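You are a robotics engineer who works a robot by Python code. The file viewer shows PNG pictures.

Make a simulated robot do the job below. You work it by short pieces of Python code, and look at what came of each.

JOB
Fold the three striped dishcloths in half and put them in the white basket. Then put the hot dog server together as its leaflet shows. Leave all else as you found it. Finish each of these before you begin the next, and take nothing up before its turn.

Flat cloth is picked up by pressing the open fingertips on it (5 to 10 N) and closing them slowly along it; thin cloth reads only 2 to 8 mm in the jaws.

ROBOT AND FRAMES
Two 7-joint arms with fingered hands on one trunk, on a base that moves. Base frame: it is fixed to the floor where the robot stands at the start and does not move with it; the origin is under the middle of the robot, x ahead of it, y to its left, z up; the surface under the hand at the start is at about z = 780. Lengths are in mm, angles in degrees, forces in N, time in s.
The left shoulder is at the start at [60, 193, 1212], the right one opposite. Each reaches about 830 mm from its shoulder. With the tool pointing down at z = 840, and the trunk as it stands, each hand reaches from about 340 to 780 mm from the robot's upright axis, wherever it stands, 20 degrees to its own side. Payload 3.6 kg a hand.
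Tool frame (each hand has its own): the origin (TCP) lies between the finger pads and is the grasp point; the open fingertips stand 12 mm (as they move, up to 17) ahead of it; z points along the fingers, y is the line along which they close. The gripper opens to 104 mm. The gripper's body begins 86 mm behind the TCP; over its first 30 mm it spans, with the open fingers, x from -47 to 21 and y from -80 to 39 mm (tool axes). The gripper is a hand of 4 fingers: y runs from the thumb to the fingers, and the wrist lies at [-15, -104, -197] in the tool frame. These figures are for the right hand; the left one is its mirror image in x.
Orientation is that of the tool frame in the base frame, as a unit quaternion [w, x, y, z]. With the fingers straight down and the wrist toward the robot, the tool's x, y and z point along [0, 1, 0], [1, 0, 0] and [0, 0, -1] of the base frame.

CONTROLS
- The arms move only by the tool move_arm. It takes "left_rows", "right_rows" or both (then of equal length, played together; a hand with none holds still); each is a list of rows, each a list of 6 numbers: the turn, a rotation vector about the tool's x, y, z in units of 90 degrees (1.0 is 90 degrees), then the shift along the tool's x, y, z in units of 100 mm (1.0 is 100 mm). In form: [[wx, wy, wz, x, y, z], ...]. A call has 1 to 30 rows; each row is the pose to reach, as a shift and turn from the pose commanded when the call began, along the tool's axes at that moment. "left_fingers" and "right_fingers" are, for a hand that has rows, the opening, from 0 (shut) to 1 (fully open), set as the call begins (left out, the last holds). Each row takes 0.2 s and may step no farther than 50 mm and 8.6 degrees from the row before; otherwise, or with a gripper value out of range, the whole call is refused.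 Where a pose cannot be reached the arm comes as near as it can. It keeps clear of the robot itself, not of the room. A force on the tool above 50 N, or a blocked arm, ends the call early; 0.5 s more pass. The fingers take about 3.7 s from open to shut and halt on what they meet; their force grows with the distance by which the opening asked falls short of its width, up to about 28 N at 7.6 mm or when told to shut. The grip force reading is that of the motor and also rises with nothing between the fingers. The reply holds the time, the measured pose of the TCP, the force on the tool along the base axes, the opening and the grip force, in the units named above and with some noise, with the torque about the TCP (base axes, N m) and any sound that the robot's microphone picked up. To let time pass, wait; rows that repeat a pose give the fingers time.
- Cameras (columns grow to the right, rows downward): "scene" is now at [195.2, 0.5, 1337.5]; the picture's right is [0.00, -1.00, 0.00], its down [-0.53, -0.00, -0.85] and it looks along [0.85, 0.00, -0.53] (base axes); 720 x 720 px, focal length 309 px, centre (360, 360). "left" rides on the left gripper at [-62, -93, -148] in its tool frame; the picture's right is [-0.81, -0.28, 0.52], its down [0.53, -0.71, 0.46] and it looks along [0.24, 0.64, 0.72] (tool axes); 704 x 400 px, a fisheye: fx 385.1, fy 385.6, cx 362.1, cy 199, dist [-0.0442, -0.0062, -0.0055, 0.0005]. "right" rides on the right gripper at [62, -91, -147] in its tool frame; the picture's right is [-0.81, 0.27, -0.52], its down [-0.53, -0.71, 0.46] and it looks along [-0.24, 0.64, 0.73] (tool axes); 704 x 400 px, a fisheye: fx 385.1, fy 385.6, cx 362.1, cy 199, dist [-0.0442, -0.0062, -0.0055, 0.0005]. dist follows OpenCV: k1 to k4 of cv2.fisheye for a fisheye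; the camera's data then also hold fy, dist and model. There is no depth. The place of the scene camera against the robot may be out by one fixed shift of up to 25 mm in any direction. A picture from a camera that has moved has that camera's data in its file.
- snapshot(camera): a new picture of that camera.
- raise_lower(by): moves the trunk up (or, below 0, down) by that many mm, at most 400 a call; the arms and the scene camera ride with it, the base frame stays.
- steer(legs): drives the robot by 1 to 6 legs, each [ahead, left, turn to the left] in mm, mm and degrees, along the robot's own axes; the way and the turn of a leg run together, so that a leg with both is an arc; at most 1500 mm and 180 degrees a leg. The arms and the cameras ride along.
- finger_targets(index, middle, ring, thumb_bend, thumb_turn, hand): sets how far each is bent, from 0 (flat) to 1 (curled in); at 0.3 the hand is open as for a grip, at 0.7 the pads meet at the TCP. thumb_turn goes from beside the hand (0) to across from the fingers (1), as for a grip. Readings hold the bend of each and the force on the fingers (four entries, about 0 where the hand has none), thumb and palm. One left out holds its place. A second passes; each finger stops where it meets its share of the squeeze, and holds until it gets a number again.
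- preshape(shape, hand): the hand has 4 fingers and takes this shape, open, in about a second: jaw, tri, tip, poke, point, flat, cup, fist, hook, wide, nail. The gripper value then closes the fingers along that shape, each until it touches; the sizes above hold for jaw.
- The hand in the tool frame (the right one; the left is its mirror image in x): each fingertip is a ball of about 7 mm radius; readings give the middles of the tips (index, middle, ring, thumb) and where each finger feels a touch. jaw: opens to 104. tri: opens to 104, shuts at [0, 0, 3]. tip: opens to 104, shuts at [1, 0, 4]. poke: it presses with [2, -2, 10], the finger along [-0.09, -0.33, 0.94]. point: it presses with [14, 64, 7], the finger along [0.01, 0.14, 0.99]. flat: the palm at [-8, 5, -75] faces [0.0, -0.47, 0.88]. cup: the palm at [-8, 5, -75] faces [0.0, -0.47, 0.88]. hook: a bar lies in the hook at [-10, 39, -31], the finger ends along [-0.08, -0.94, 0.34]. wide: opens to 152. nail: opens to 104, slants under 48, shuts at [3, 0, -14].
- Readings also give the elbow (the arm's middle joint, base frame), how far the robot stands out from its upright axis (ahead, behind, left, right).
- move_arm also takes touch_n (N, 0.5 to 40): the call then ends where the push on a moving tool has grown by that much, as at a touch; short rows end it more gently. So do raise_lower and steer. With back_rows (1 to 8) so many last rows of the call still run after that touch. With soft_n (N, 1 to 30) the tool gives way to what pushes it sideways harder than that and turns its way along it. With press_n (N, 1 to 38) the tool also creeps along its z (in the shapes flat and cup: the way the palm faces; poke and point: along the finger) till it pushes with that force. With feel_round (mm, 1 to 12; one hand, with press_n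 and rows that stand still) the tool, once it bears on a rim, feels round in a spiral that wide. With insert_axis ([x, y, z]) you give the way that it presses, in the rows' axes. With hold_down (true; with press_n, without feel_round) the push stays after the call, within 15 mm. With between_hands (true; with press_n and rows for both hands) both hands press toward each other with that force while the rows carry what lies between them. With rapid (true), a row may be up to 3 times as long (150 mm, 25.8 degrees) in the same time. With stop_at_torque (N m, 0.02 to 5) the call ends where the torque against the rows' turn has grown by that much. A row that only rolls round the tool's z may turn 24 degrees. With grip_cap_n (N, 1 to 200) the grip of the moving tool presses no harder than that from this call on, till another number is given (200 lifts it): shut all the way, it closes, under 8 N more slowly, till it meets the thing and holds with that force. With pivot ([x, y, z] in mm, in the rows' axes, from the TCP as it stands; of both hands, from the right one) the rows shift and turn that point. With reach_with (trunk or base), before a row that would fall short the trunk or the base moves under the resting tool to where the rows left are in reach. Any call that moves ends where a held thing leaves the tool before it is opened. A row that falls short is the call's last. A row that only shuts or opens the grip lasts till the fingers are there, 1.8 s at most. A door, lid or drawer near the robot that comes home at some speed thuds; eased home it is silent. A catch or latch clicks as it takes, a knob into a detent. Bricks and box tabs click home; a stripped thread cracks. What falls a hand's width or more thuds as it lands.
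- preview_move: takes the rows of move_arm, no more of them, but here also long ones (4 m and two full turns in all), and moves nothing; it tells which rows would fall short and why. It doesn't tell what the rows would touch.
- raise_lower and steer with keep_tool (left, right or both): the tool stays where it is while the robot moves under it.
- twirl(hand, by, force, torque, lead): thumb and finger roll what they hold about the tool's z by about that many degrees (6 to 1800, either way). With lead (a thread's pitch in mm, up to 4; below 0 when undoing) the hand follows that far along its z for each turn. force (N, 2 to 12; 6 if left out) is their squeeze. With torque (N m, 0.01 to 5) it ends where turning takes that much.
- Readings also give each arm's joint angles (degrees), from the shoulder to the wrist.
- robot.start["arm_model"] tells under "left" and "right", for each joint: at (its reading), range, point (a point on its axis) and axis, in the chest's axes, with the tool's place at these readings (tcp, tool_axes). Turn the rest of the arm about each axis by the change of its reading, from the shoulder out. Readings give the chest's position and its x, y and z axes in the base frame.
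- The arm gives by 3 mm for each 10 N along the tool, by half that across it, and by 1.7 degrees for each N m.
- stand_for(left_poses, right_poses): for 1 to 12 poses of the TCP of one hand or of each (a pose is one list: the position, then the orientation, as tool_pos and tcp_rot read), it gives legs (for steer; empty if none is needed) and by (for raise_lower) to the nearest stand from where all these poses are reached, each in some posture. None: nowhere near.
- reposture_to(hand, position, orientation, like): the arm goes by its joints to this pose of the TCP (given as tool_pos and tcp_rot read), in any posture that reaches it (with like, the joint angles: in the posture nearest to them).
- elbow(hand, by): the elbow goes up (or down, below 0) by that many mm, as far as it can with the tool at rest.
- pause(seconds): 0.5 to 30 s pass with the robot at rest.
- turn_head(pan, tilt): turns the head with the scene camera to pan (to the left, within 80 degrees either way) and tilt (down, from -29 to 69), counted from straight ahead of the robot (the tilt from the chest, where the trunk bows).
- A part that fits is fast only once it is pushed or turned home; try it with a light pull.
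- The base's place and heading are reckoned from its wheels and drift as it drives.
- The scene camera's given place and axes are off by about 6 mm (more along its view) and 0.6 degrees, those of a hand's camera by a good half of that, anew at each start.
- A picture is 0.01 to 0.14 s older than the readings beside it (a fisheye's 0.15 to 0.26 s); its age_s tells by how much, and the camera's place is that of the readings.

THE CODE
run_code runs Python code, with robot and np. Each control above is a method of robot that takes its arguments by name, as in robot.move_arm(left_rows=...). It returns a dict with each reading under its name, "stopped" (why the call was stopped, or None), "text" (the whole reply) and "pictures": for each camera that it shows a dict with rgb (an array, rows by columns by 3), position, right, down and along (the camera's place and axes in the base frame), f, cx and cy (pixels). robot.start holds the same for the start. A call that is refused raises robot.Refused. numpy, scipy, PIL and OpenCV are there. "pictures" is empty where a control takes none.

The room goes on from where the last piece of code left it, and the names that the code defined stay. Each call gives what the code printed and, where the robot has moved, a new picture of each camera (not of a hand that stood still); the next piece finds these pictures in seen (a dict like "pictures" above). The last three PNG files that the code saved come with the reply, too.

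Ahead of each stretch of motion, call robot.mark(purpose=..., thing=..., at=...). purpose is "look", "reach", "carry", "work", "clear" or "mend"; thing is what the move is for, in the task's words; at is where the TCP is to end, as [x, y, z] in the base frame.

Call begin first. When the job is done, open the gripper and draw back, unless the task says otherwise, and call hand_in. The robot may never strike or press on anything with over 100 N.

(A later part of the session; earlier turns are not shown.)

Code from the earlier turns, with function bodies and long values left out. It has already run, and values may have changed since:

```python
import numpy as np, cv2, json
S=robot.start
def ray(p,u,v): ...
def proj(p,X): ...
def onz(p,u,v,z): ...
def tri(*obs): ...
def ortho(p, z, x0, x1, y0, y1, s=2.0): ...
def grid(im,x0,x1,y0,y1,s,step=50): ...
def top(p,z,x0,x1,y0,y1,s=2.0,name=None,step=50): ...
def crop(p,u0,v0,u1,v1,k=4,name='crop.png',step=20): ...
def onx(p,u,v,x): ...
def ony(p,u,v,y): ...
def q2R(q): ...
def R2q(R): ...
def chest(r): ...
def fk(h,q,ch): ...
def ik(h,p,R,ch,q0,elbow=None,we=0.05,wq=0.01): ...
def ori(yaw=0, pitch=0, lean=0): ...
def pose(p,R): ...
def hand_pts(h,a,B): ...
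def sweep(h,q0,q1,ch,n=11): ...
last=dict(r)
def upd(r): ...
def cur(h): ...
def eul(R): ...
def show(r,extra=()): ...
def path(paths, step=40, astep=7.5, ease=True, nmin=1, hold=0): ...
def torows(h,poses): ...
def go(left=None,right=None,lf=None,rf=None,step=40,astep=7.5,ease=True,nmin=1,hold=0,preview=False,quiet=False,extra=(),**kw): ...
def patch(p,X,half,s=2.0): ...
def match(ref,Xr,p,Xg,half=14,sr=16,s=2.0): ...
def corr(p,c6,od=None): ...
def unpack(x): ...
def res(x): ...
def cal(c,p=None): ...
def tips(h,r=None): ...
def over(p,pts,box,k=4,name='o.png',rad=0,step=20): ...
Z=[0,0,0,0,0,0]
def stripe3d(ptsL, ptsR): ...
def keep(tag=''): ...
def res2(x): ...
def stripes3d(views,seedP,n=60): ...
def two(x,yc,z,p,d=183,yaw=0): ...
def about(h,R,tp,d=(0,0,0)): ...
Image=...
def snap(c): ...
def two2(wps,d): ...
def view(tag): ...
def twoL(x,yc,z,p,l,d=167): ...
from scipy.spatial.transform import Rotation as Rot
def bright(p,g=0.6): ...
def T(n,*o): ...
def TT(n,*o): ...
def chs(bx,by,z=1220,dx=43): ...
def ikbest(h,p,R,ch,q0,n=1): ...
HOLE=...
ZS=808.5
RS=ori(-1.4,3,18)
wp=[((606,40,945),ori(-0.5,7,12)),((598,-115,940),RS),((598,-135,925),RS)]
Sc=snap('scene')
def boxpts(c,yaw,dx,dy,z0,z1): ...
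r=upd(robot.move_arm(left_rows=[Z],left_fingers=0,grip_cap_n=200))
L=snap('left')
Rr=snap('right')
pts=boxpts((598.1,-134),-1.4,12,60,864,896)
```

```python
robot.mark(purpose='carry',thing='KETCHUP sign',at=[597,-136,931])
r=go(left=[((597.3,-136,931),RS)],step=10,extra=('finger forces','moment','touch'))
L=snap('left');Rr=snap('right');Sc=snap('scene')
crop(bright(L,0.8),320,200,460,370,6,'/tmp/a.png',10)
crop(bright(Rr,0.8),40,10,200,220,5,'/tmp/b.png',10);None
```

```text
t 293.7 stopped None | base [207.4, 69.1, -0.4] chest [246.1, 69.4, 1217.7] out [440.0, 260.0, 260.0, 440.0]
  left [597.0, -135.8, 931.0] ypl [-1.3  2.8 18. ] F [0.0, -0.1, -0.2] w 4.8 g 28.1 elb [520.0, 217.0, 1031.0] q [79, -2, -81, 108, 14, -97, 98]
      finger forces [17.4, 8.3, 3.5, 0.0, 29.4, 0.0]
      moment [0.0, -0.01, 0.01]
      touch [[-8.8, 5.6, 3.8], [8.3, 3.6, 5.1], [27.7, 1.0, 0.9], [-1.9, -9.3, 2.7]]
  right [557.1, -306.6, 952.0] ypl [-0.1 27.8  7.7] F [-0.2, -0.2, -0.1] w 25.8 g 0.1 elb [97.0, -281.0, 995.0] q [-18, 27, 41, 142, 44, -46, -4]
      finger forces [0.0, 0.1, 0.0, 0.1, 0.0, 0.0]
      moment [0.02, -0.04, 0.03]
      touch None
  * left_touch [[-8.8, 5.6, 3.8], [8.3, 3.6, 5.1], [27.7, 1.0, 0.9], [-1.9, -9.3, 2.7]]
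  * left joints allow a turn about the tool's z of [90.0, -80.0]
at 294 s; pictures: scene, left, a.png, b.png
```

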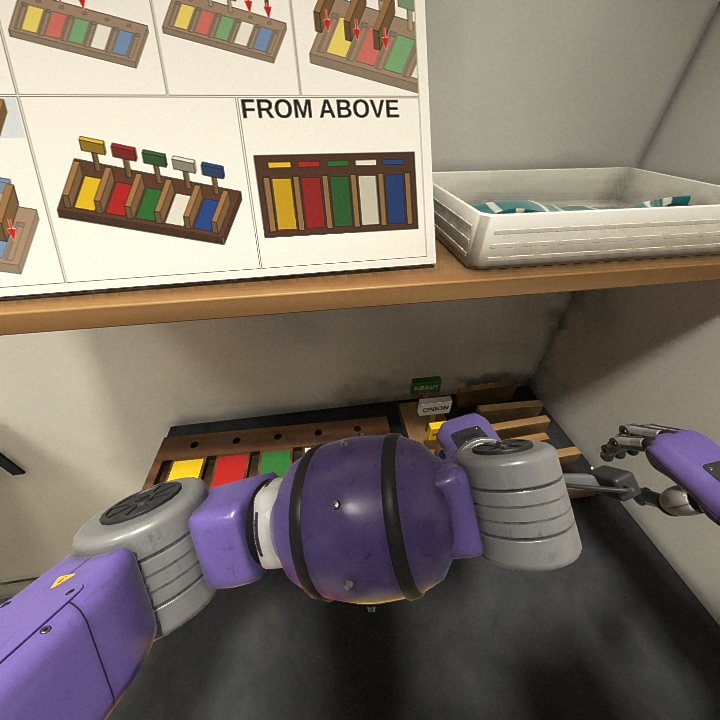

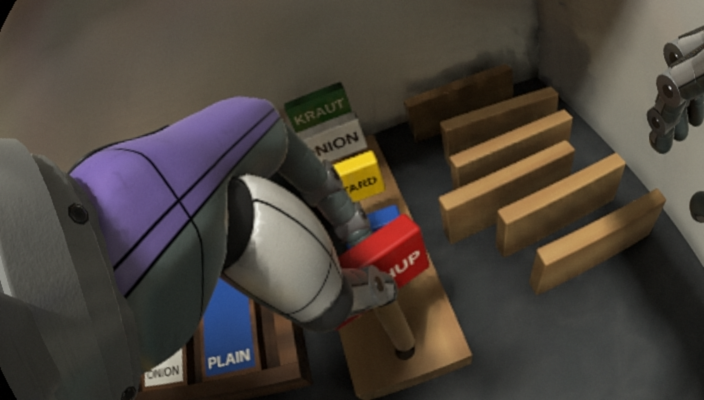

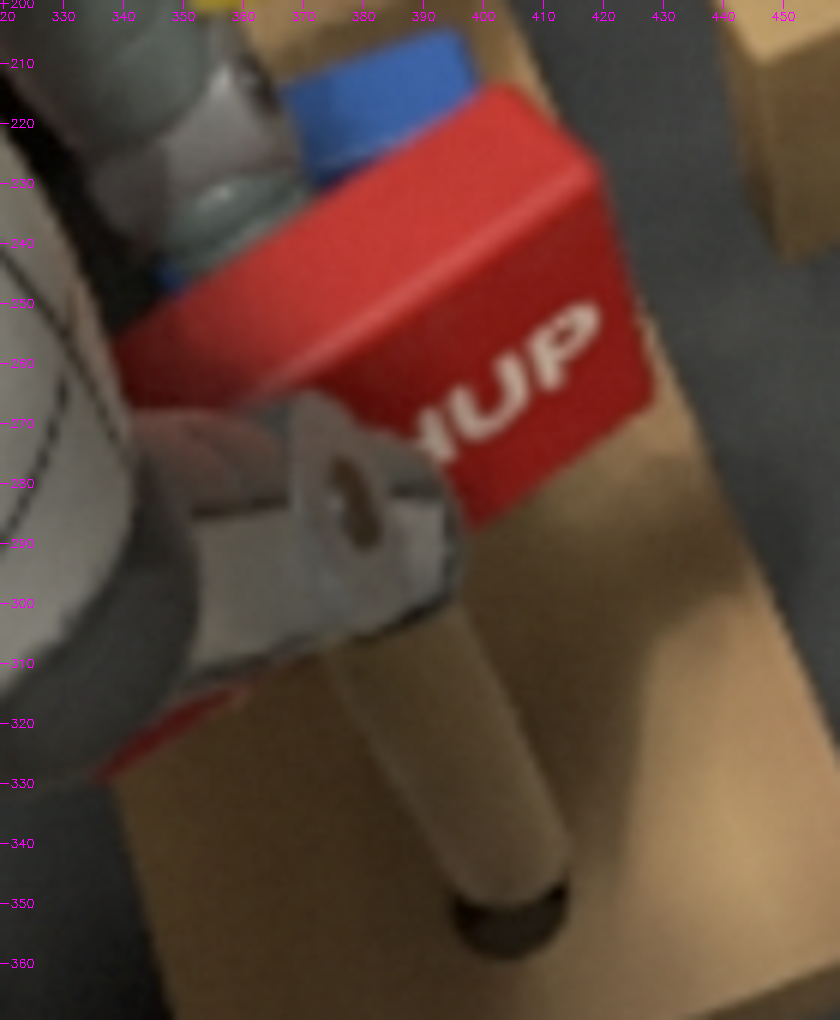

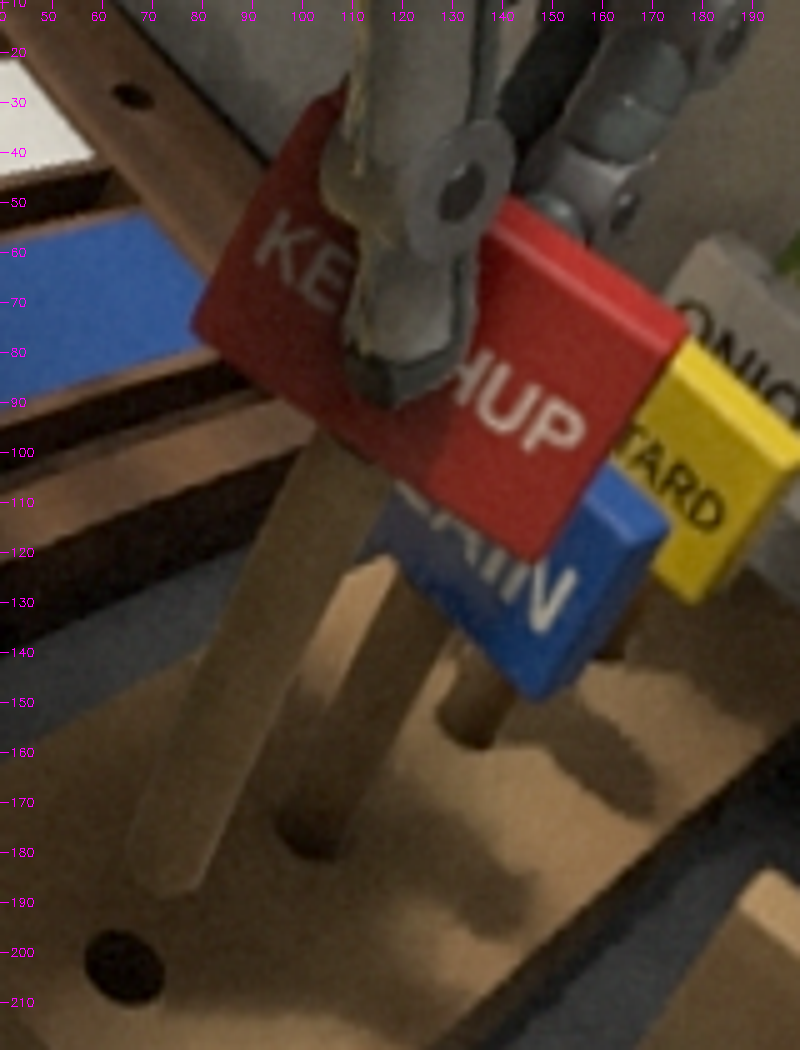

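```python
from scipy.optimize import least_squares
# sign frame: origin at plate top centre, x to the back, y left, z up
SP=dict(tfr=(-6,-30,0),tbr=(6,-30,0),bfr=(-6,-30,-32),bbr=(6,-30,-32),tfl=(-6,30,0),tbl=(6,30,0),bfl=(-6,30,-32),bbl=(6,30,-32),tip=(0,0,-112))
def fitpose(model,obs,p0,R0=np.eye(3),free=None,prior=0.0):
    def f(x):
        R=Rot.from_rotvec(x[3:6]).as_matrix()@R0;e=[]
        for cam,k,u,v in obs:
            m=np.array(model[k],float)
            if free and k==free: m=m+np.array([0,0,x[6]])
            e+=list(proj(cam,x[:3]+R@m)-np.array([u,v]))
        if prior: e+=list(prior*x[3:5])
        return np.array(e)
    s=least_squares(f,np.r_[p0,0,0,0,[0] if free else []])
    R=Rot.from_rotvec(s.x[3:6]).as_matrix()@R0
    print('pos',np.round(s.x[:3],1),'yaw,pitch,roll',np.round(Rot.from_matrix(R).as_euler('ZYX',degrees=True),1),'extra',np.round(s.x[6:],1),'res',np.round(s.fun,1).tolist())
    return s.x[:3],R,s.x[6:]
ob=[(L,'tfr',419.5,228.5),(L,'tbr',404.5,213),(L,'bfr',429,266),(L,'bfl',335,330),(L,'tip',404,341.5),(Rr,'tfr',172.5,80),(Rr,'tbr',177.5,75),(Rr,'bfr',146,122.5),(Rr,'bfl',78,76),(Rr,'tfl',102,30),(Rr,'tip',72.5,183)]
ps,Rs,ex=fitpose(SP,ob,np.array([598,-134,941.]),free='tip')
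print('tip',ps+Rs@np.array([0,0,-112+ex[0]]),tri((L,404,341.5),(Rr,72.5,183)))
print('rack hole',tri((L,404.3,350),(Rr,64.3,202.7)))
print('hole width',np.linalg.norm(onz(L,395,351,805.5)-onz(L,414,348,805.5)))
print(cur('left'))
```

```text
pos [ 598.  -136.5  941.5] yaw,pitch,roll [15.6  3.7 -0.1] extra [5.1] res [-0.3, -0.8, 0.2, 0.3, 0.6, -1.1, -1.6, -0.1, 0.5, -0.1, 0.9, 1.0, 0.1, 0.9, 0.5, 1.2, -1.8, -1.6, -2.1, -0.7, 0.5, 0.1]
tip [ 591.4 -138.6  834.9] (array([ 591.5, -138.1,  834.5]), array([0.1, 0.1]))
rack hole (array([ 594.7, -135.2,  808.4]), array([0.1, 0.1]))
hole width 14.620947202243538
(array([ 597. , -135.8,  931. ]), array([[ 0. ,  1. ,  0. ],
       [ 1. , -0. , -0.3],
       [-0.3,  0. , -0.9]]))
at 294 s; pictures: none, as the robot has not moved
```

```python
def ingrip(h,ps,Rs):
    p,R=cur(h);return R.T@(ps-p),R.T@Rs
def tcp_for(G,pt_obj,target,Rdes):
    # G=(origin,R) of object in tool frame; pt_obj in object frame is to be at target
    R=Rdes@G[1].T;return np.array(target,float)-R@(G[0]+G[1]@np.array(pt_obj,float)),R
SP['tip']=(0,0,-107.5)
G=ingrip('left',ps,Rs);RDES=Rot.from_euler('z',-2.2,degrees=True).as_matrix()
ph,Rh=tcp_for(G,SP['tip'],(*HOLE[2],ZS+12),RDES);print(ph,eul(Rh))
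p0,R0=cur('left')
from scipy.spatial.transform import Slerp
def mid(Ra,Rb,t): return Slerp([0,1],Rot.from_matrix([Ra,Rb]))(t).as_matrix()
wp=[((602,-70,933),mid(R0,Rh,0.2)),((690,100,933),mid(R0,Rh,0.7)),((775,235,926),Rh),(ph,Rh)]
go(left=wp,step=30,preview=True)
robot.mark(purpose='carry',thing='KETCHUP sign',at=np.round(ph).tolist())
r=go(left=wp,step=30,extra=('finger forces','moment','touch'))
```

```text
[798.1 248.9 917.4] [-20.2   6.5  16.8]
16 rows: every row is in reach
left fingertips at the last pose, as now bent (base frame): [[804.0, 237.0, 917.0], [808.0, 254.0, 912.0], [813.0, 272.0, 909.0], [784.0, 249.0, 914.0]]
t 297.5 stopped None | base [207.4, 69.1, -0.4] chest [245.7, 69.4, 1218.5] out [640.0, 260.0, 500.0, 440.0]
  left [798.0, 248.7, 918.0] ypl [-20.    6.7  17. ] F [-0.3, -0.5, -0.2] w 5.0 g 27.6 elb [452.0, 498.0, 1120.0] q [86, 54, -71, 91, 76, -39, 21]
      finger forces [13.5, 8.2, 5.4, 0.1, 27.2, 0.1]
      moment [0.05, -0.04, 0.06]
      touch [[-7.7, 5.3, 4.7], [8.6, 4.4, 4.3], [26.3, 1.1, -0.8], [0.8, -8.9, 3.0]]
  right [557.2, -306.6, 952.3] ypl [-0.  27.9  7.8] F [-0.2, 0.0, -0.7] w 25.8 g 0.0 elb [97.0, -280.0, 995.0] q [-18, 27, 41, 142, 44, -46, -4]
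      finger forces [0.1, 0.1, 0.0, 0.1, 0.1, 0.0]
      moment [0.01, -0.11, 0.0]
      touch None
  * left_touch [[-7.7, 5.3, 4.7], [8.6, 4.4, 4.3], [26.3, 1.1, -0.8], [0.8, -8.9, 3.0]]
  * left joints allow a turn about the tool's z of [80.0, -150.0]
at 297 s; pictures: scene, left
```

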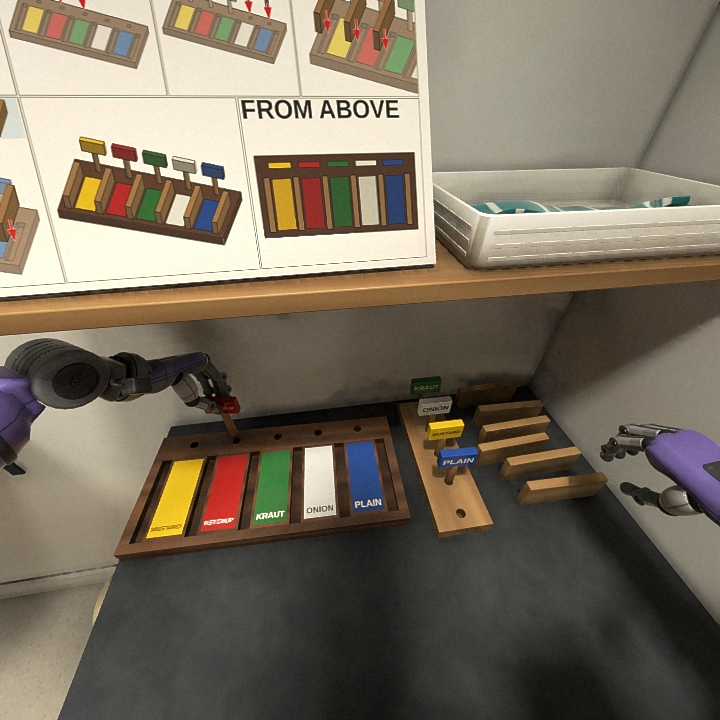

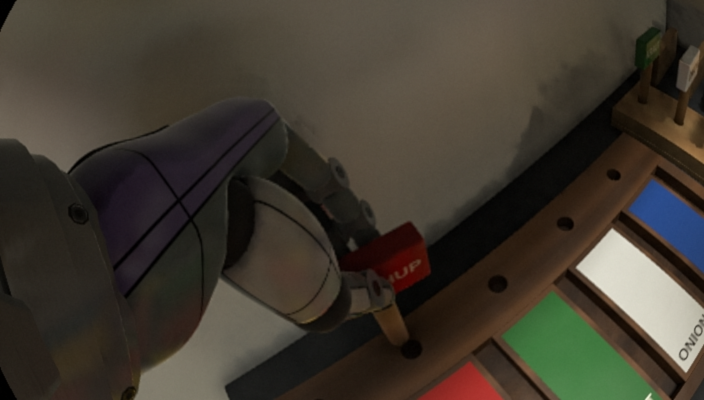

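```python
def snapn(c,n=4):
    ps=[robot.snapshot(camera=c)['pictures'][c] for i in range(n)]
    q=dict(ps[0]);q['rgb']=np.mean([p['rgb'] for p in ps],0).round().astype(np.uint8)
    for k in ('position','right','down','along'): q[k]=np.mean([p[k] for p in ps],0)
    return cal(c,q)
L=snapn('left');Sc=snapn('scene')
crop(bright(L,0.55),320,205,460,375,6,'/tmp/a.png',10)
crop(bright(Sc,0.6),195,380,265,455,13,'/tmp/b.png',5)
crop(bright(L,0.55),470,150,640,310,6,'/tmp/c.png',10);None
```

```text
at 297 s; pictures: a.png, b.png, c.png
```

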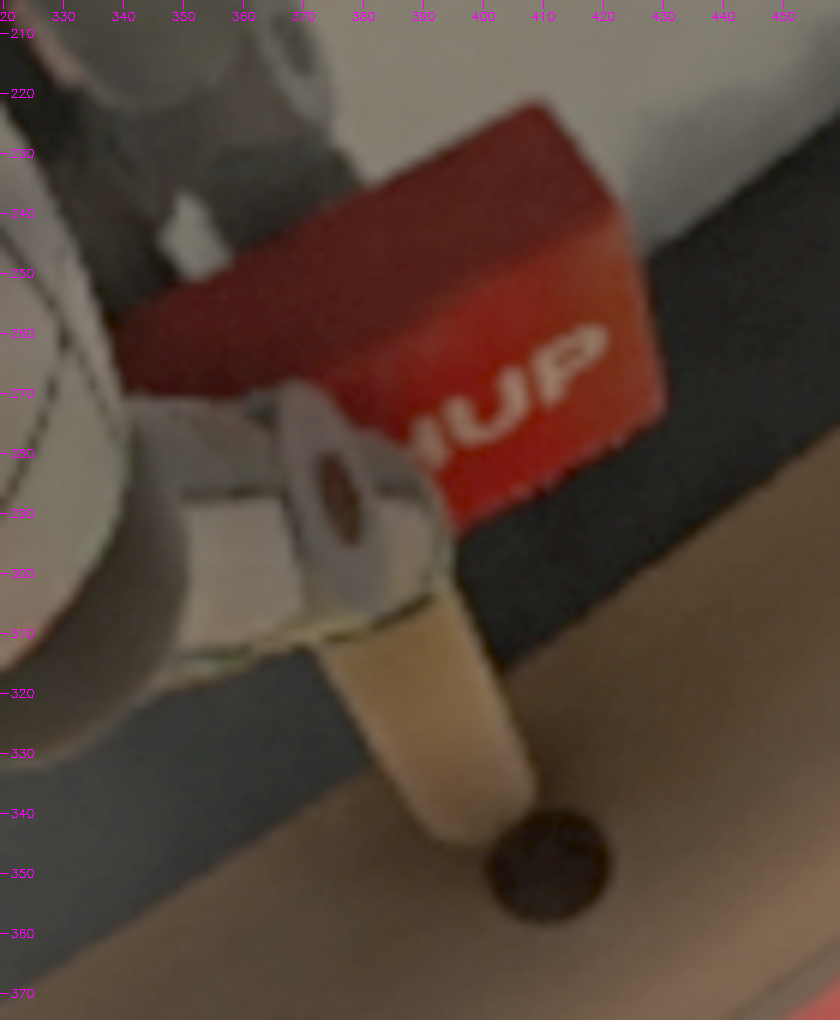

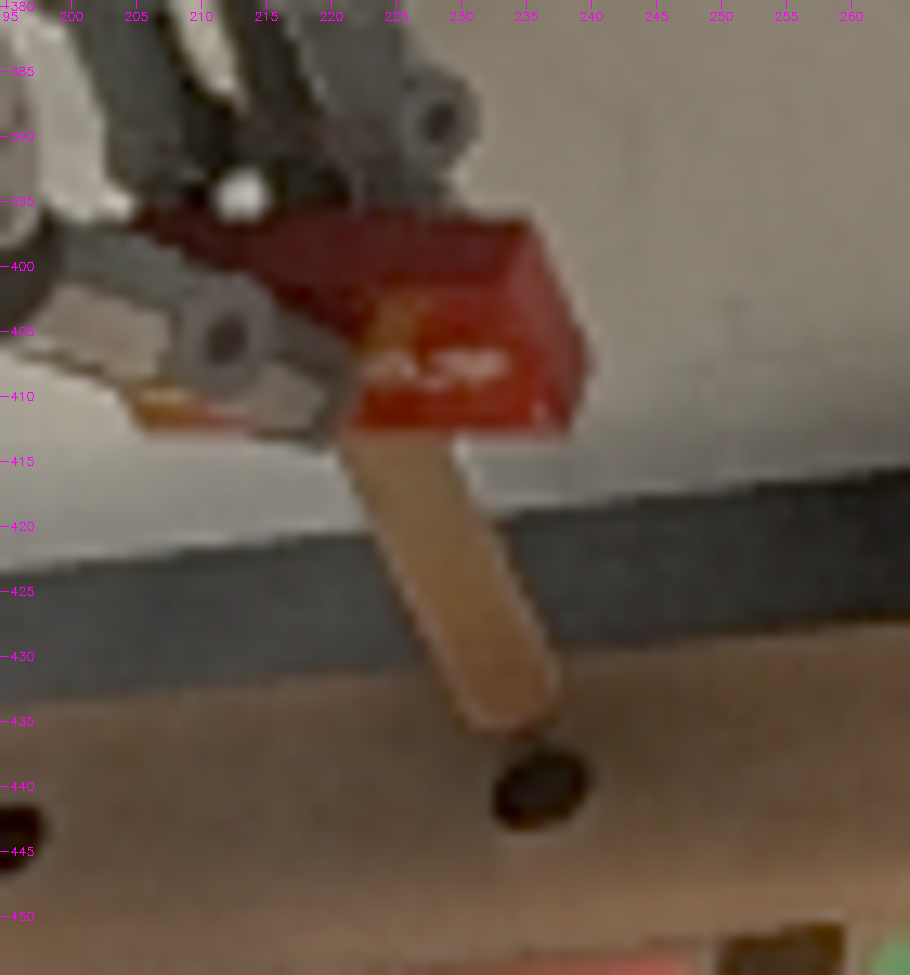

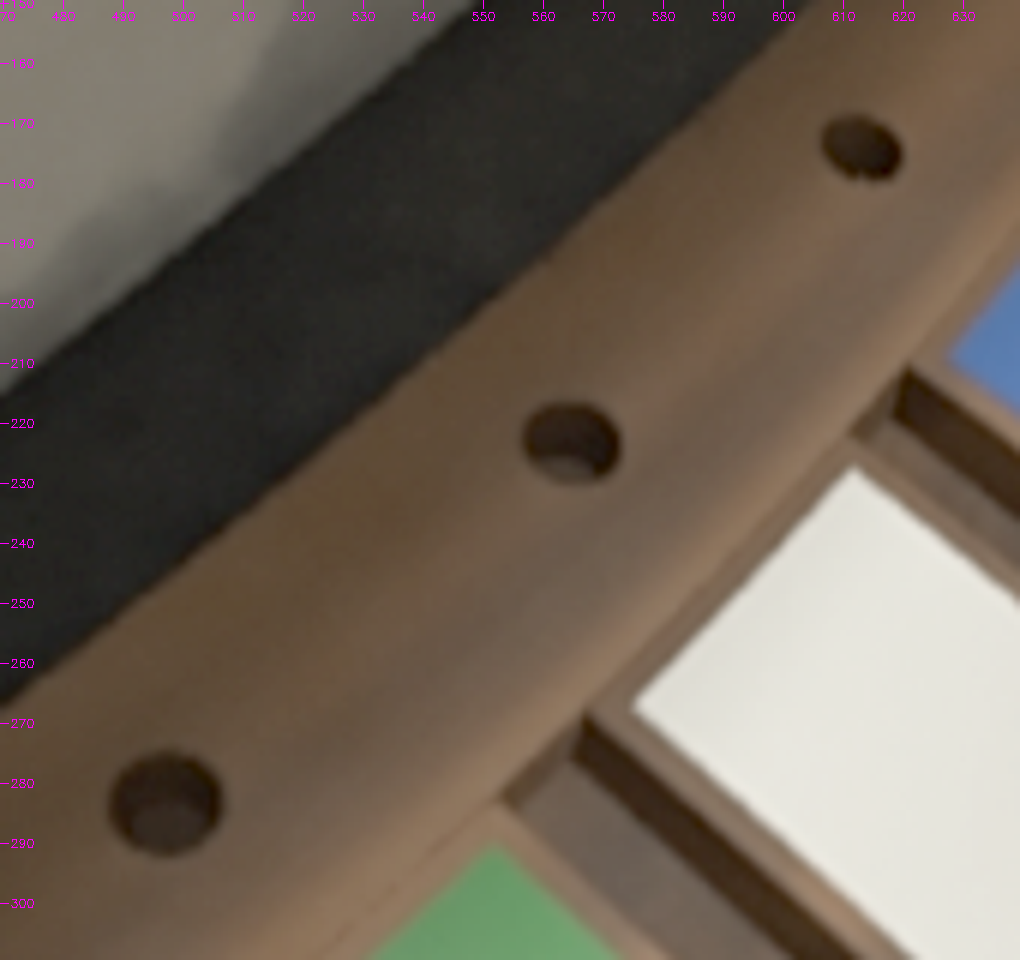

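```python
h2=onz(L,410.5,348.7,ZS);h3=onz(L,496.8,283.2,ZS);h4=onz(L,564.7,223,ZS);h5=onz(L,612.8,173.9,ZS)
print(h2,h3,h4,h5)
print('tri h2',tri((L,410.5,348.7),(Sc,236,440.1)),'proj',proj(Sc,h2))
def tie(cam,X,uv):
    # turn the camera a little so that X falls on uv
    q=dict(cam);o,d=ray(cam,*uv);e=(X-o)/np.linalg.norm(X-o);d=d/np.linalg.norm(d)
    Rm=Rot.from_rotvec(np.cross(d,e)).as_matrix()
    for k in ('right','down','along'): q[k]=Rm@np.array(cam[k])
    return q
S2=tie(Sc,h2,(236,440.1))
ob=[(L,'tfr',423.5,238.5),(L,'tbr',409,220),(L,'bfr',430.5,272.5),(L,'tip',398.7,336.3),(S2,'tfr',233.3,401.7),(S2,'tbr',235,396.2),(S2,'bfr',238.3,413),(S2,'bbr',240,407.5),(S2,'bfl',205.5,413),(S2,'tip',233.7,432.8)]
ps,Rs,ex=fitpose(SP,ob,np.array([798,248,928.]),free='tip')
print('tip',ps+Rs@np.array([0,0,-107.5+ex[0]]),tri((L,398.7,336.3),(S2,233.7,432.8)))
print('hole dia',np.linalg.norm(onz(L,400,349,ZS)-onz(L,421,348,ZS)),'stem dia',np.linalg.norm(onz(L,388.5,338.5,821)-onz(L,408.7,334,821)))
```

```text
[796.6 246.2 808.5] [794.2 165.8 808.5] [791.8  85.1 808.5] [789.7   4.5 808.5]
tri h2 (array([794.9, 246.7, 811.8]), array([0.3, 0.3])) proj [236.9 440.2]
pos [796.6 248.7 927.8] yaw,pitch,roll [-8.6 -3.7  0.3] extra [2.8] res [-0.9, -0.3, 1.0, 0.7, -0.2, -0.7, 0.2, -0.1, 0.0, 0.2, 0.3, 0.2, -0.0, 0.1, 0.1, 0.2, -1.2, 0.1, -0.1, 0.0]
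tip [803.4 248.1 823.3] (array([803.7, 248.1, 822.8]), array([0.1, 0.1]))
hole dia 15.195952734454531 stem dia 14.410480351622626
at 297 s; pictures: none, as the robot has not moved
```

```python
SP['tip']=(0,0,-105)
G=ingrip('left',ps,Rs);GK=G
ph,Rh=tcp_for(G,SP['tip'],(h2[0],h2[1],ZS+4),RDES);print(ph,eul(Rh))
robot.mark(purpose='carry',thing='KETCHUP sign',at=np.round(ph).tolist())
r=go(left=[(ph,Rh)],step=6,astep=2.5,extra=('finger forces','moment','touch'))
L=snapn('left');Sc=snapn('scene')
crop(bright(L,0.55),320,205,460,375,6,'/tmp/a.png',10)
crop(bright(Sc,0.6),195,380,265,455,13,'/tmp/b.png',5)
p,R=cur('left');tip=p+R@(G[0]+G[1]@np.array(SP['tip']));print(tip,proj(L,tip),proj(L,h2),proj(tie(Sc,h2,(236,440.1)),tip))
```

```text
[797.3 246.4 907.6] [-12.5   2.9  18. ]
t 298.6 stopped None | base [207.4, 69.1, -0.4] chest [245.7, 69.4, 1219.0] out [640.0, 260.0, 500.0, 440.0]
  left [797.3, 246.4, 907.3] ypl [-12.7   2.7  17.6] F [0.0, -0.2, -0.3] w 5.0 g 27.7 elb [458.0, 493.0, 1121.0] q [87, 53, -73, 92, 69, -42, 33]
      finger forces [13.6, 8.1, 5.3, 0.0, 27.2, 0.0]
      moment [0.02, -0.02, 0.01]
      touch [[-7.8, 6.2, 4.0], [9.9, 3.9, 4.7], [26.1, 1.7, 0.3], [-0.3, -8.9, 2.7]]
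  right [557.2, -306.7, 952.2] ypl [-0.  27.9  7.8] F [-0.1, -0.1, -0.3] w 25.8 g 0.2 elb [97.0, -280.0, 996.0] q [-18, 27, 41, 142, 44, -46, -4]
      finger forces [0.1, 0.0, 0.1, 0.1, 0.0, 0.1]
      moment [0.02, -0.06, 0.01]
      touch None
  * left_touch [[-7.8, 6.2, 4.0], [9.9, 3.9, 4.7], [26.1, 1.7, 0.3], [-0.3, -8.9, 2.7]]
  * left joints allow a turn about the tool's z of [80.0, -140.0]
[796.3 246.9 812.2] [399.1 336.3] [400.6 337.2] [235.2 439.1]
at 299 s; pictures: scene, left, a.png, b.png
```

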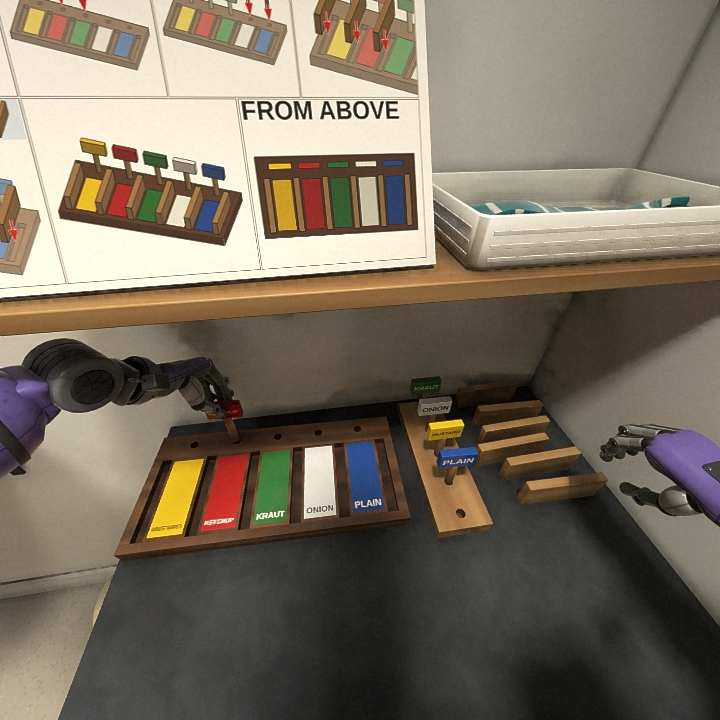

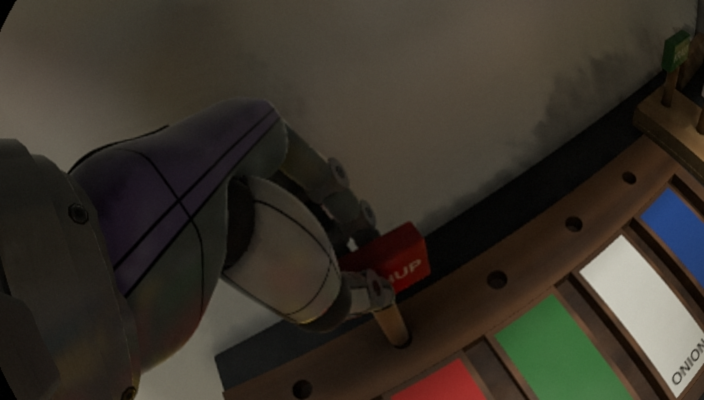

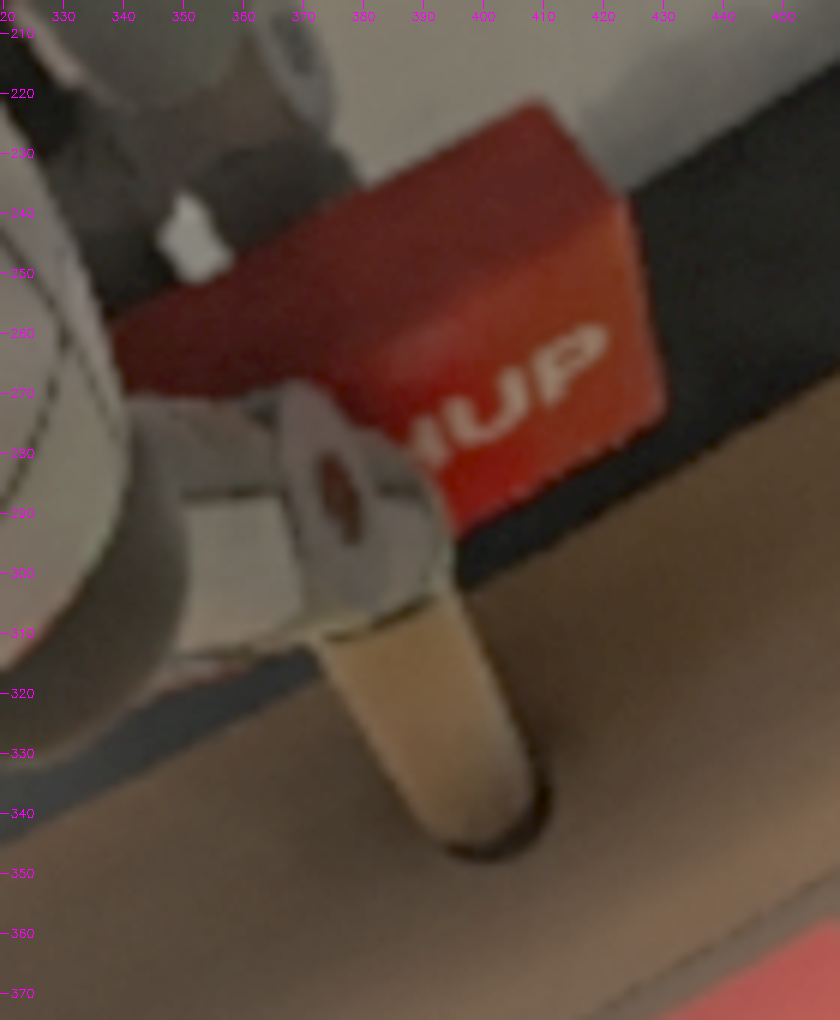

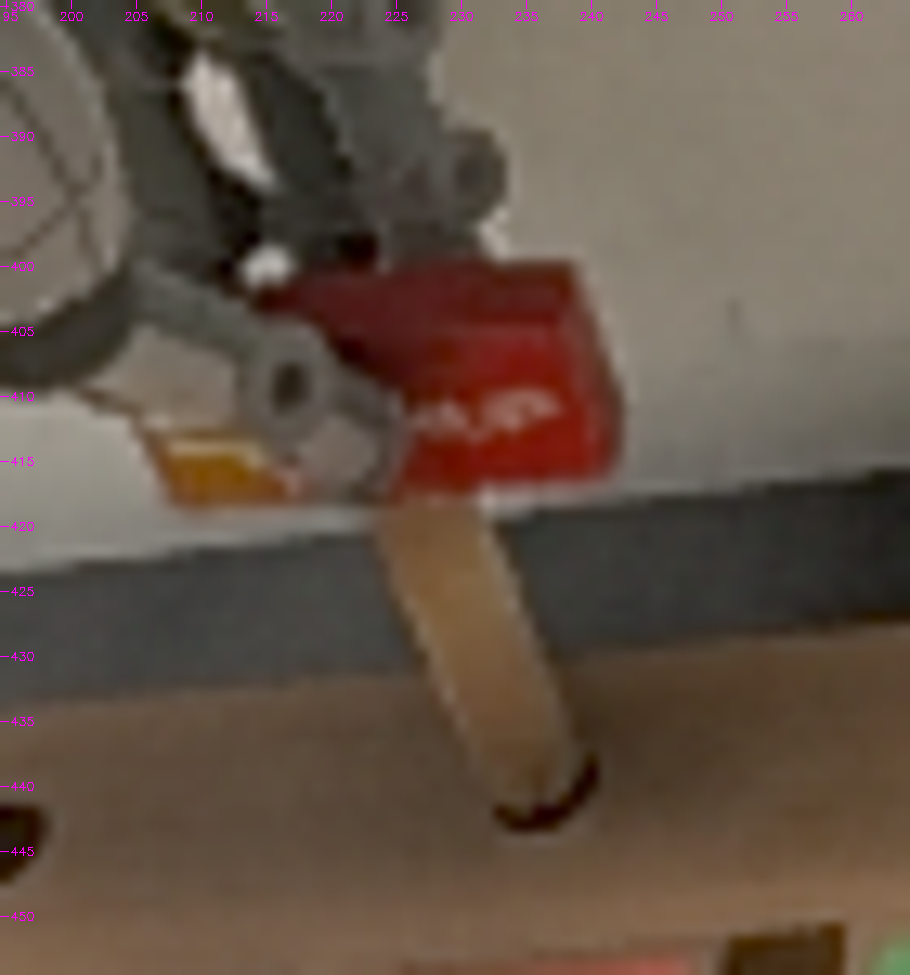

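```python
robot.mark(purpose='work',thing='KETCHUP sign',at=[797,246,886])
r=go(left=[(ph+np.array([0,-0.4,-24]),Rh)],step=3,ease=False,touch_n=6,extra=('finger forces','moment'))
L=snapn('left',2);crop(bright(L,0.55),320,205,460,375,6,'/tmp/a.png',10);None
```

```text
t 300.8 stopped stopped in row 8 (left hand): the force on the tool changed by as much as was asked; the commanded pose now lies on the row's line, as far along as the tool got | base [207.4, 69.1, -0.4] chest [245.5, 69.3, 1219.0] out [640.0, 260.0, 500.0, 440.0]
  left [797.9, 246.3, 892.0] ypl [-12.6   2.7  18.2] F [0.3, -0.4, 1.7] w 5.0 g 27.7 elb [458.0, 490.0, 1114.0] q [85, 52, -73, 90, 69, -40, 32]
      finger forces [13.9, 8.5, 5.0, 0.0, 27.5, 0.1]
      moment [0.1, 0.1, 0.0]
  right [557.0, -306.7, 952.2] ypl [-0.1 27.9  7.8] F [-0.1, -0.1, -0.3] w 25.8 g 0.0 elb [97.0, -280.0, 996.0] q [-18, 27, 41, 142, 44, -46, -4]
      finger forces [0.0, 0.0, 0.0, 0.0, 0.0, 0.0]
      moment [0.01, -0.05, 0.01]
  * left_touch [[-8.0, 7.8, 3.8], [9.1, 2.5, 4.4], [26.8, 0.0, -0.2], [-1.4, -8.3, 2.7]]
  * left joints allow a turn about the tool's z of [80.0, -140.0]
  * stopped in row 8 (left hand) the force on the tool changed by as much as was asked; the commanded pose now lies on the row's line, as far along as the tool got
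at 301 s; pictures: scene, left, a.png
```

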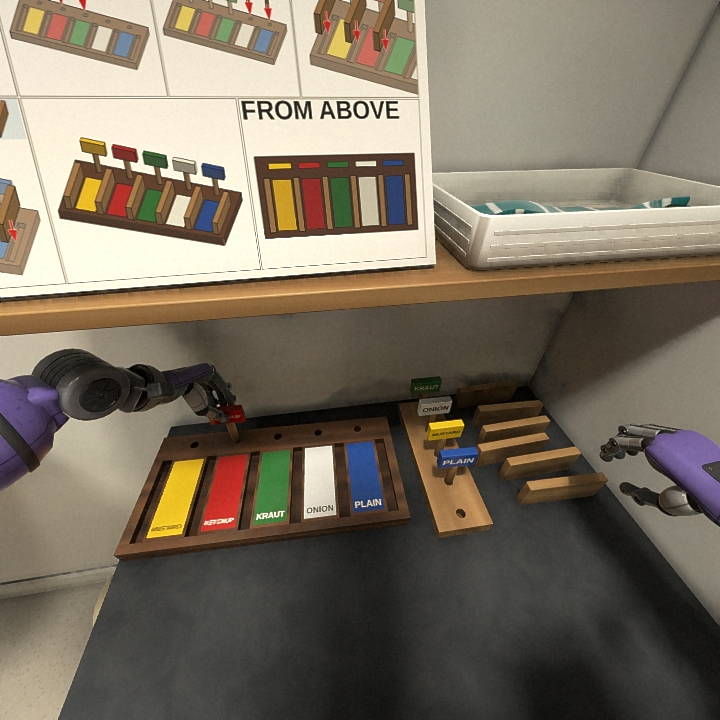

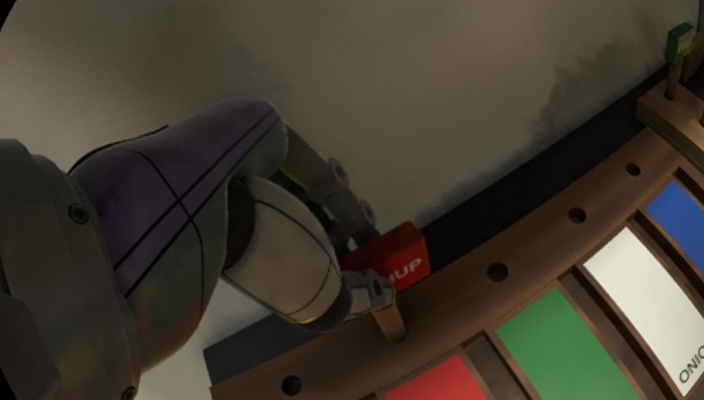

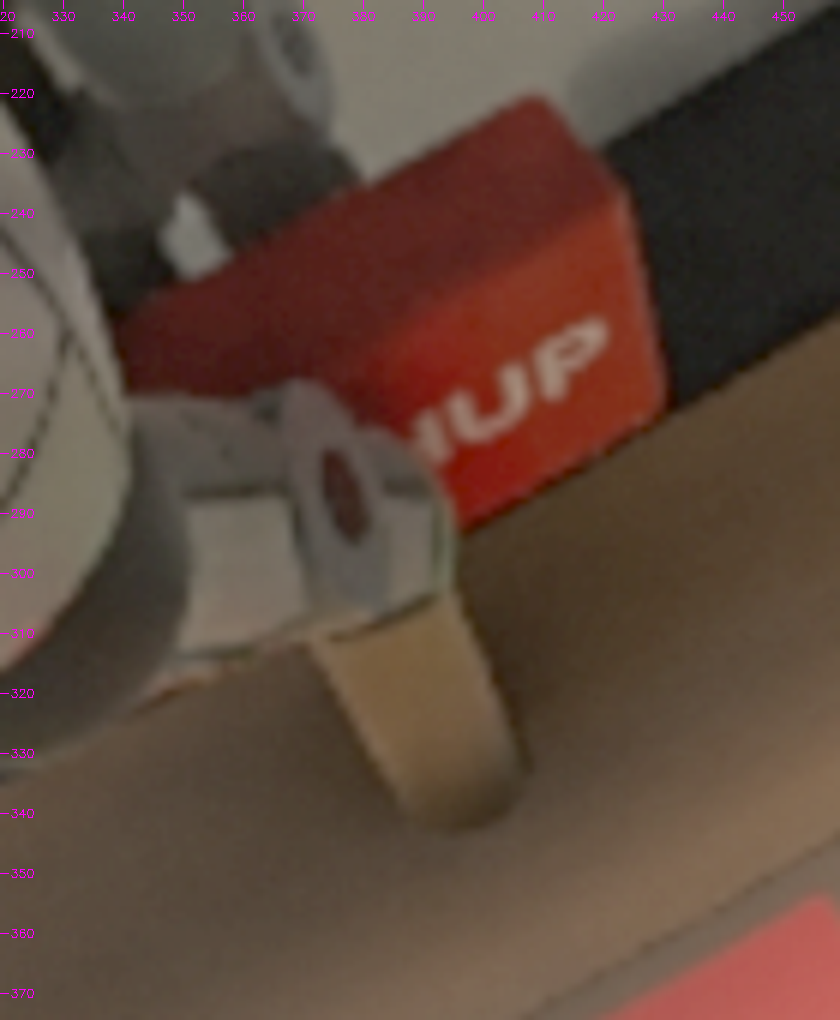

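```python
def pressdown(h,n,rows=6,**kw):
    p,R=cur(h);ax=R.T@np.array([0,0,-1.])
    r=upd(robot.move_arm(**{h+'_rows':[Z]*rows},press_n=n,insert_axis=ax.tolist(),**kw))
    print('press',n,'t',r['time'],r['stopped'],'pos',r[h+'_tool_pos'],'dz',round(r[h+'_tool_pos'][2]-p[2],1),'F',r[h+'_force'],'M',r[h+'_moment'],'w',r[h+'_width'],'touch',r.get(h+'_touch'),{k:v for k,v in r.items() if k not in S and k not in('text','pictures') and 'allow' not in k and 'touch' not in k})
    return r
r=pressdown('left',20)
L=snapn('left',2);crop(bright(L,0.55),320,205,460,375,6,'/tmp/a.png',10);None
```

```text
press 20 t 302.4 None pos [799.5, 245.8, 889.5] dz -2.5 F [-0.1, 0.3, 18.0] M [0.02, -0.05, -0.02] w 5.9 touch [[-2.2, 9.2, 3.5], [10.0, 3.2, 3.8], [26.1, -3.9, -1.3], [-2.7, -6.6, 2.2]] {'left_mean force': [-0.23, 0.12, 14.71], 'right_mean force': [-0.13, -0.04, -0.27]}
at 302 s; pictures: scene, a.png
```

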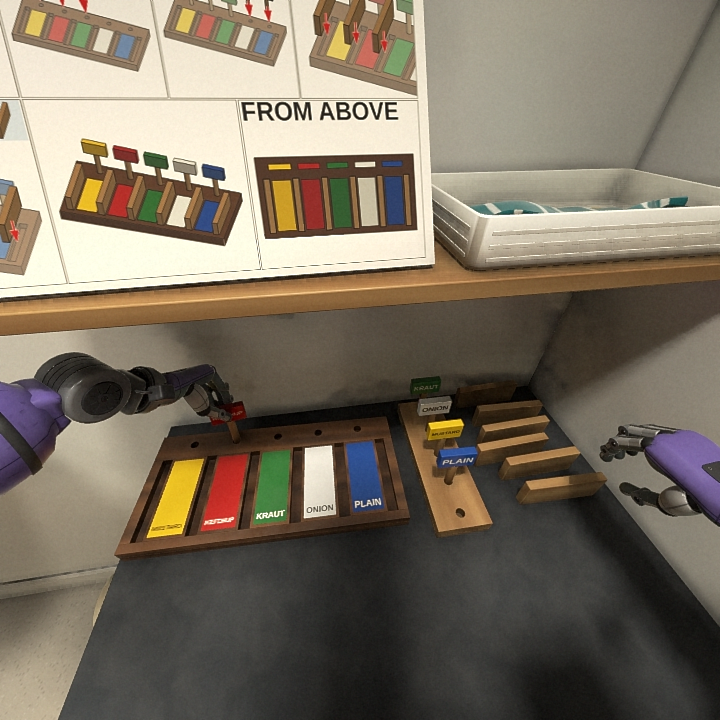

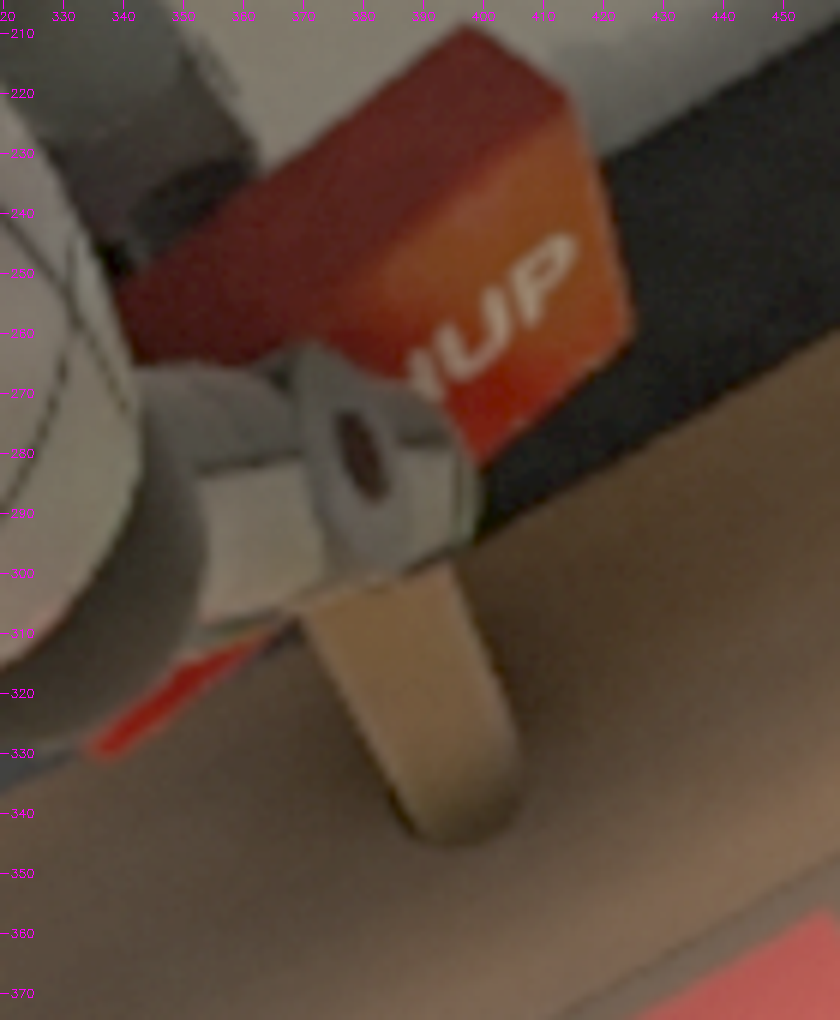

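```python
L0=snapn('left',6)
crop(bright(L0,0.5),470,180,620,300,8,'/tmp/a.png',10)
print(last['left_force'],last['left_tool_pos'])
def circ(c,z,r,n=24): return [np.array([c[0]+r*np.cos(a),c[1]+r*np.sin(a),z]) for a in np.linspace(0,2*np.pi,n,endpoint=False)]
h3b=onz(L0,*proj(L0,h3),ZS)
im=crop(bright(L0,0.45),480,250,520,290,20,None,5)
Image.fromarray(im).save('/tmp/b.png')
for d in (0,8,10,12,14,16): print(d,proj(L0,np.array([h3[0]+5.3,h3[1]-5.3,ZS-d])),proj(L0,np.array([h3[0]+7.5,h3[1],ZS-d])))
```

```text
[-0.1, 0.3, 18.0] [799.5, 245.8, 889.5]
0 [499.6 263. ] [491.8 264.9]
8 [499.1 268.7] [491.5 270.6]
10 [499.  270.1] [491.4 271.9]
12 [498.8 271.4] [491.3 273.3]
14 [498.7 272.8] [491.2 274.6]
16 [498.6 274.1] [491.1 275.9]
at 302 s; pictures: a.png, b.png
```

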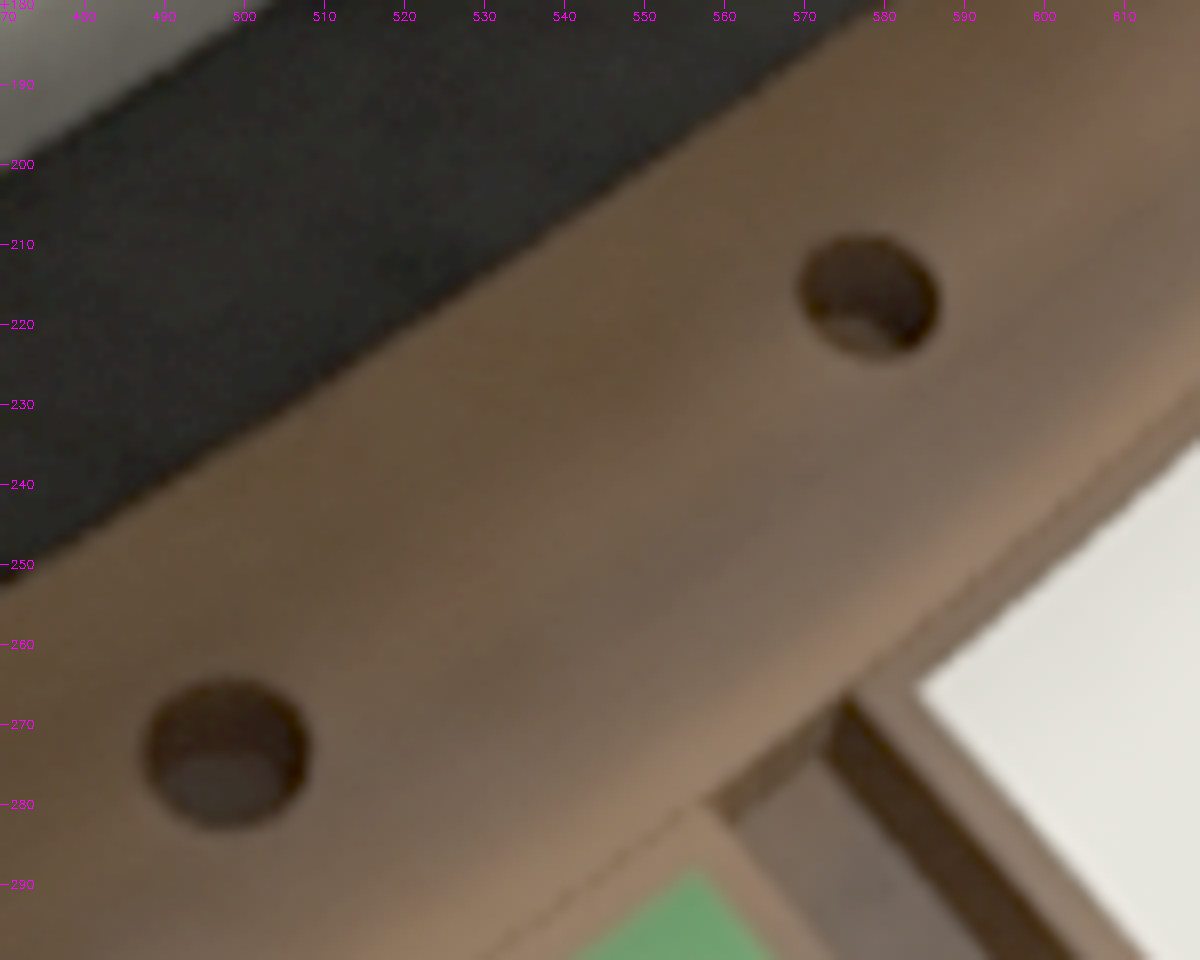

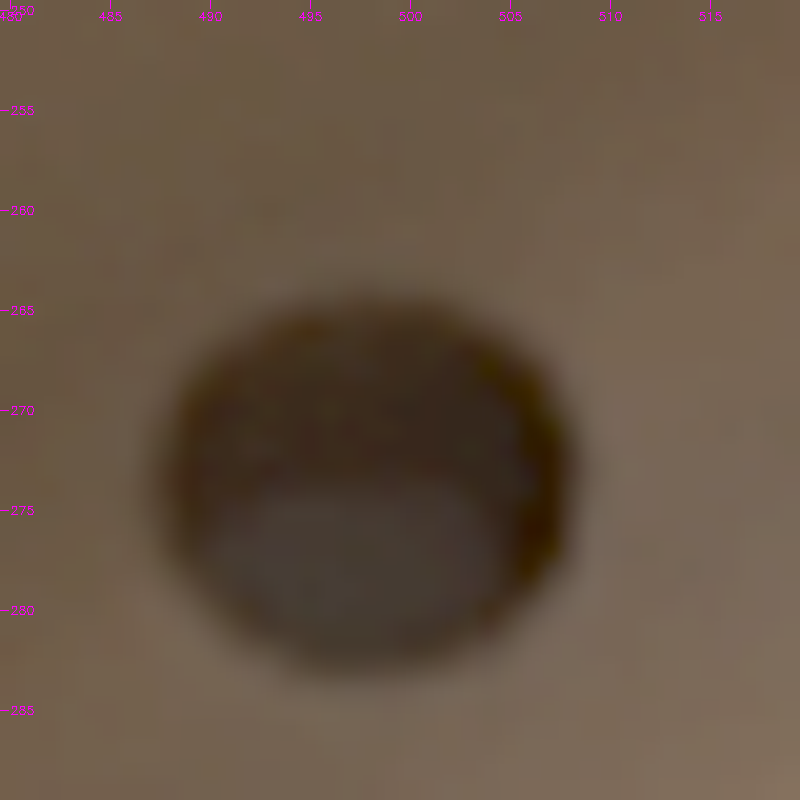

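```python
p,R=cur('left')
pk=np.array([797.6,246.1,895.5])
r=go(left=[(pk,Rh)],step=2,ease=False,touch_n=None,hold=2,extra=('finger forces','moment','touch')) if False else go(left=[(pk,Rh)],step=2,ease=False,hold=2,extra=('finger forces','moment','touch'))
L=snapn('left',2);crop(bright(L,0.55),320,200,460,370,6,'/tmp/a.png',10);crop(bright(snapn('scene'),0.6),195,380,265,455,13,'/tmp/b.png',5);None
```

```text
t 303.6 stopped None | base [207.4, 69.1, -0.4] chest [245.2, 69.2, 1219.0] out [640.0, 260.0, 500.0, 440.0]
  left [796.6, 246.3, 890.0] ypl [-12.1   2.9  17.7] F [1.0, -0.4, 8.3] w 5.9 g 28.2 elb [457.0, 490.0, 1112.0] q [84, 52, -73, 90, 67, -40, 34]
      finger forces [19.2, 7.9, 0.6, 0.0, 25.9, 0.0]
      moment [0.05, -0.13, 0.04]
      touch [[-1.8, 9.1, 3.8], [9.5, 3.6, 4.0], [23.9, -4.3, -0.9], [-3.5, -6.3, 1.5]]
  right [556.9, -306.8, 952.5] ypl [-0.  27.9  7.8] F [-0.2, 0.0, -0.3] w 25.8 g 0.1 elb [97.0, -280.0, 996.0] q [-18, 27, 41, 142, 44, -46, -4]
      finger forces [0.0, 0.1, 0.0, 0.0, 0.1, 0.0]
      moment [0.0, -0.06, 0.0]
      touch None
  * left_mean force [1.1, -0.18, 8.78]
  * left_touch [[-1.8, 9.1, 3.8], [9.5, 3.6, 4.0], [23.9, -4.3, -0.9], [-3.5, -6.3, 1.5]]
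  * right_mean force [-0.07, -0.01, -0.28]
  * left joints allow a turn about the tool's z of [80.0, -140.0]
at 304 s; pictures: scene, a.png, b.png
```

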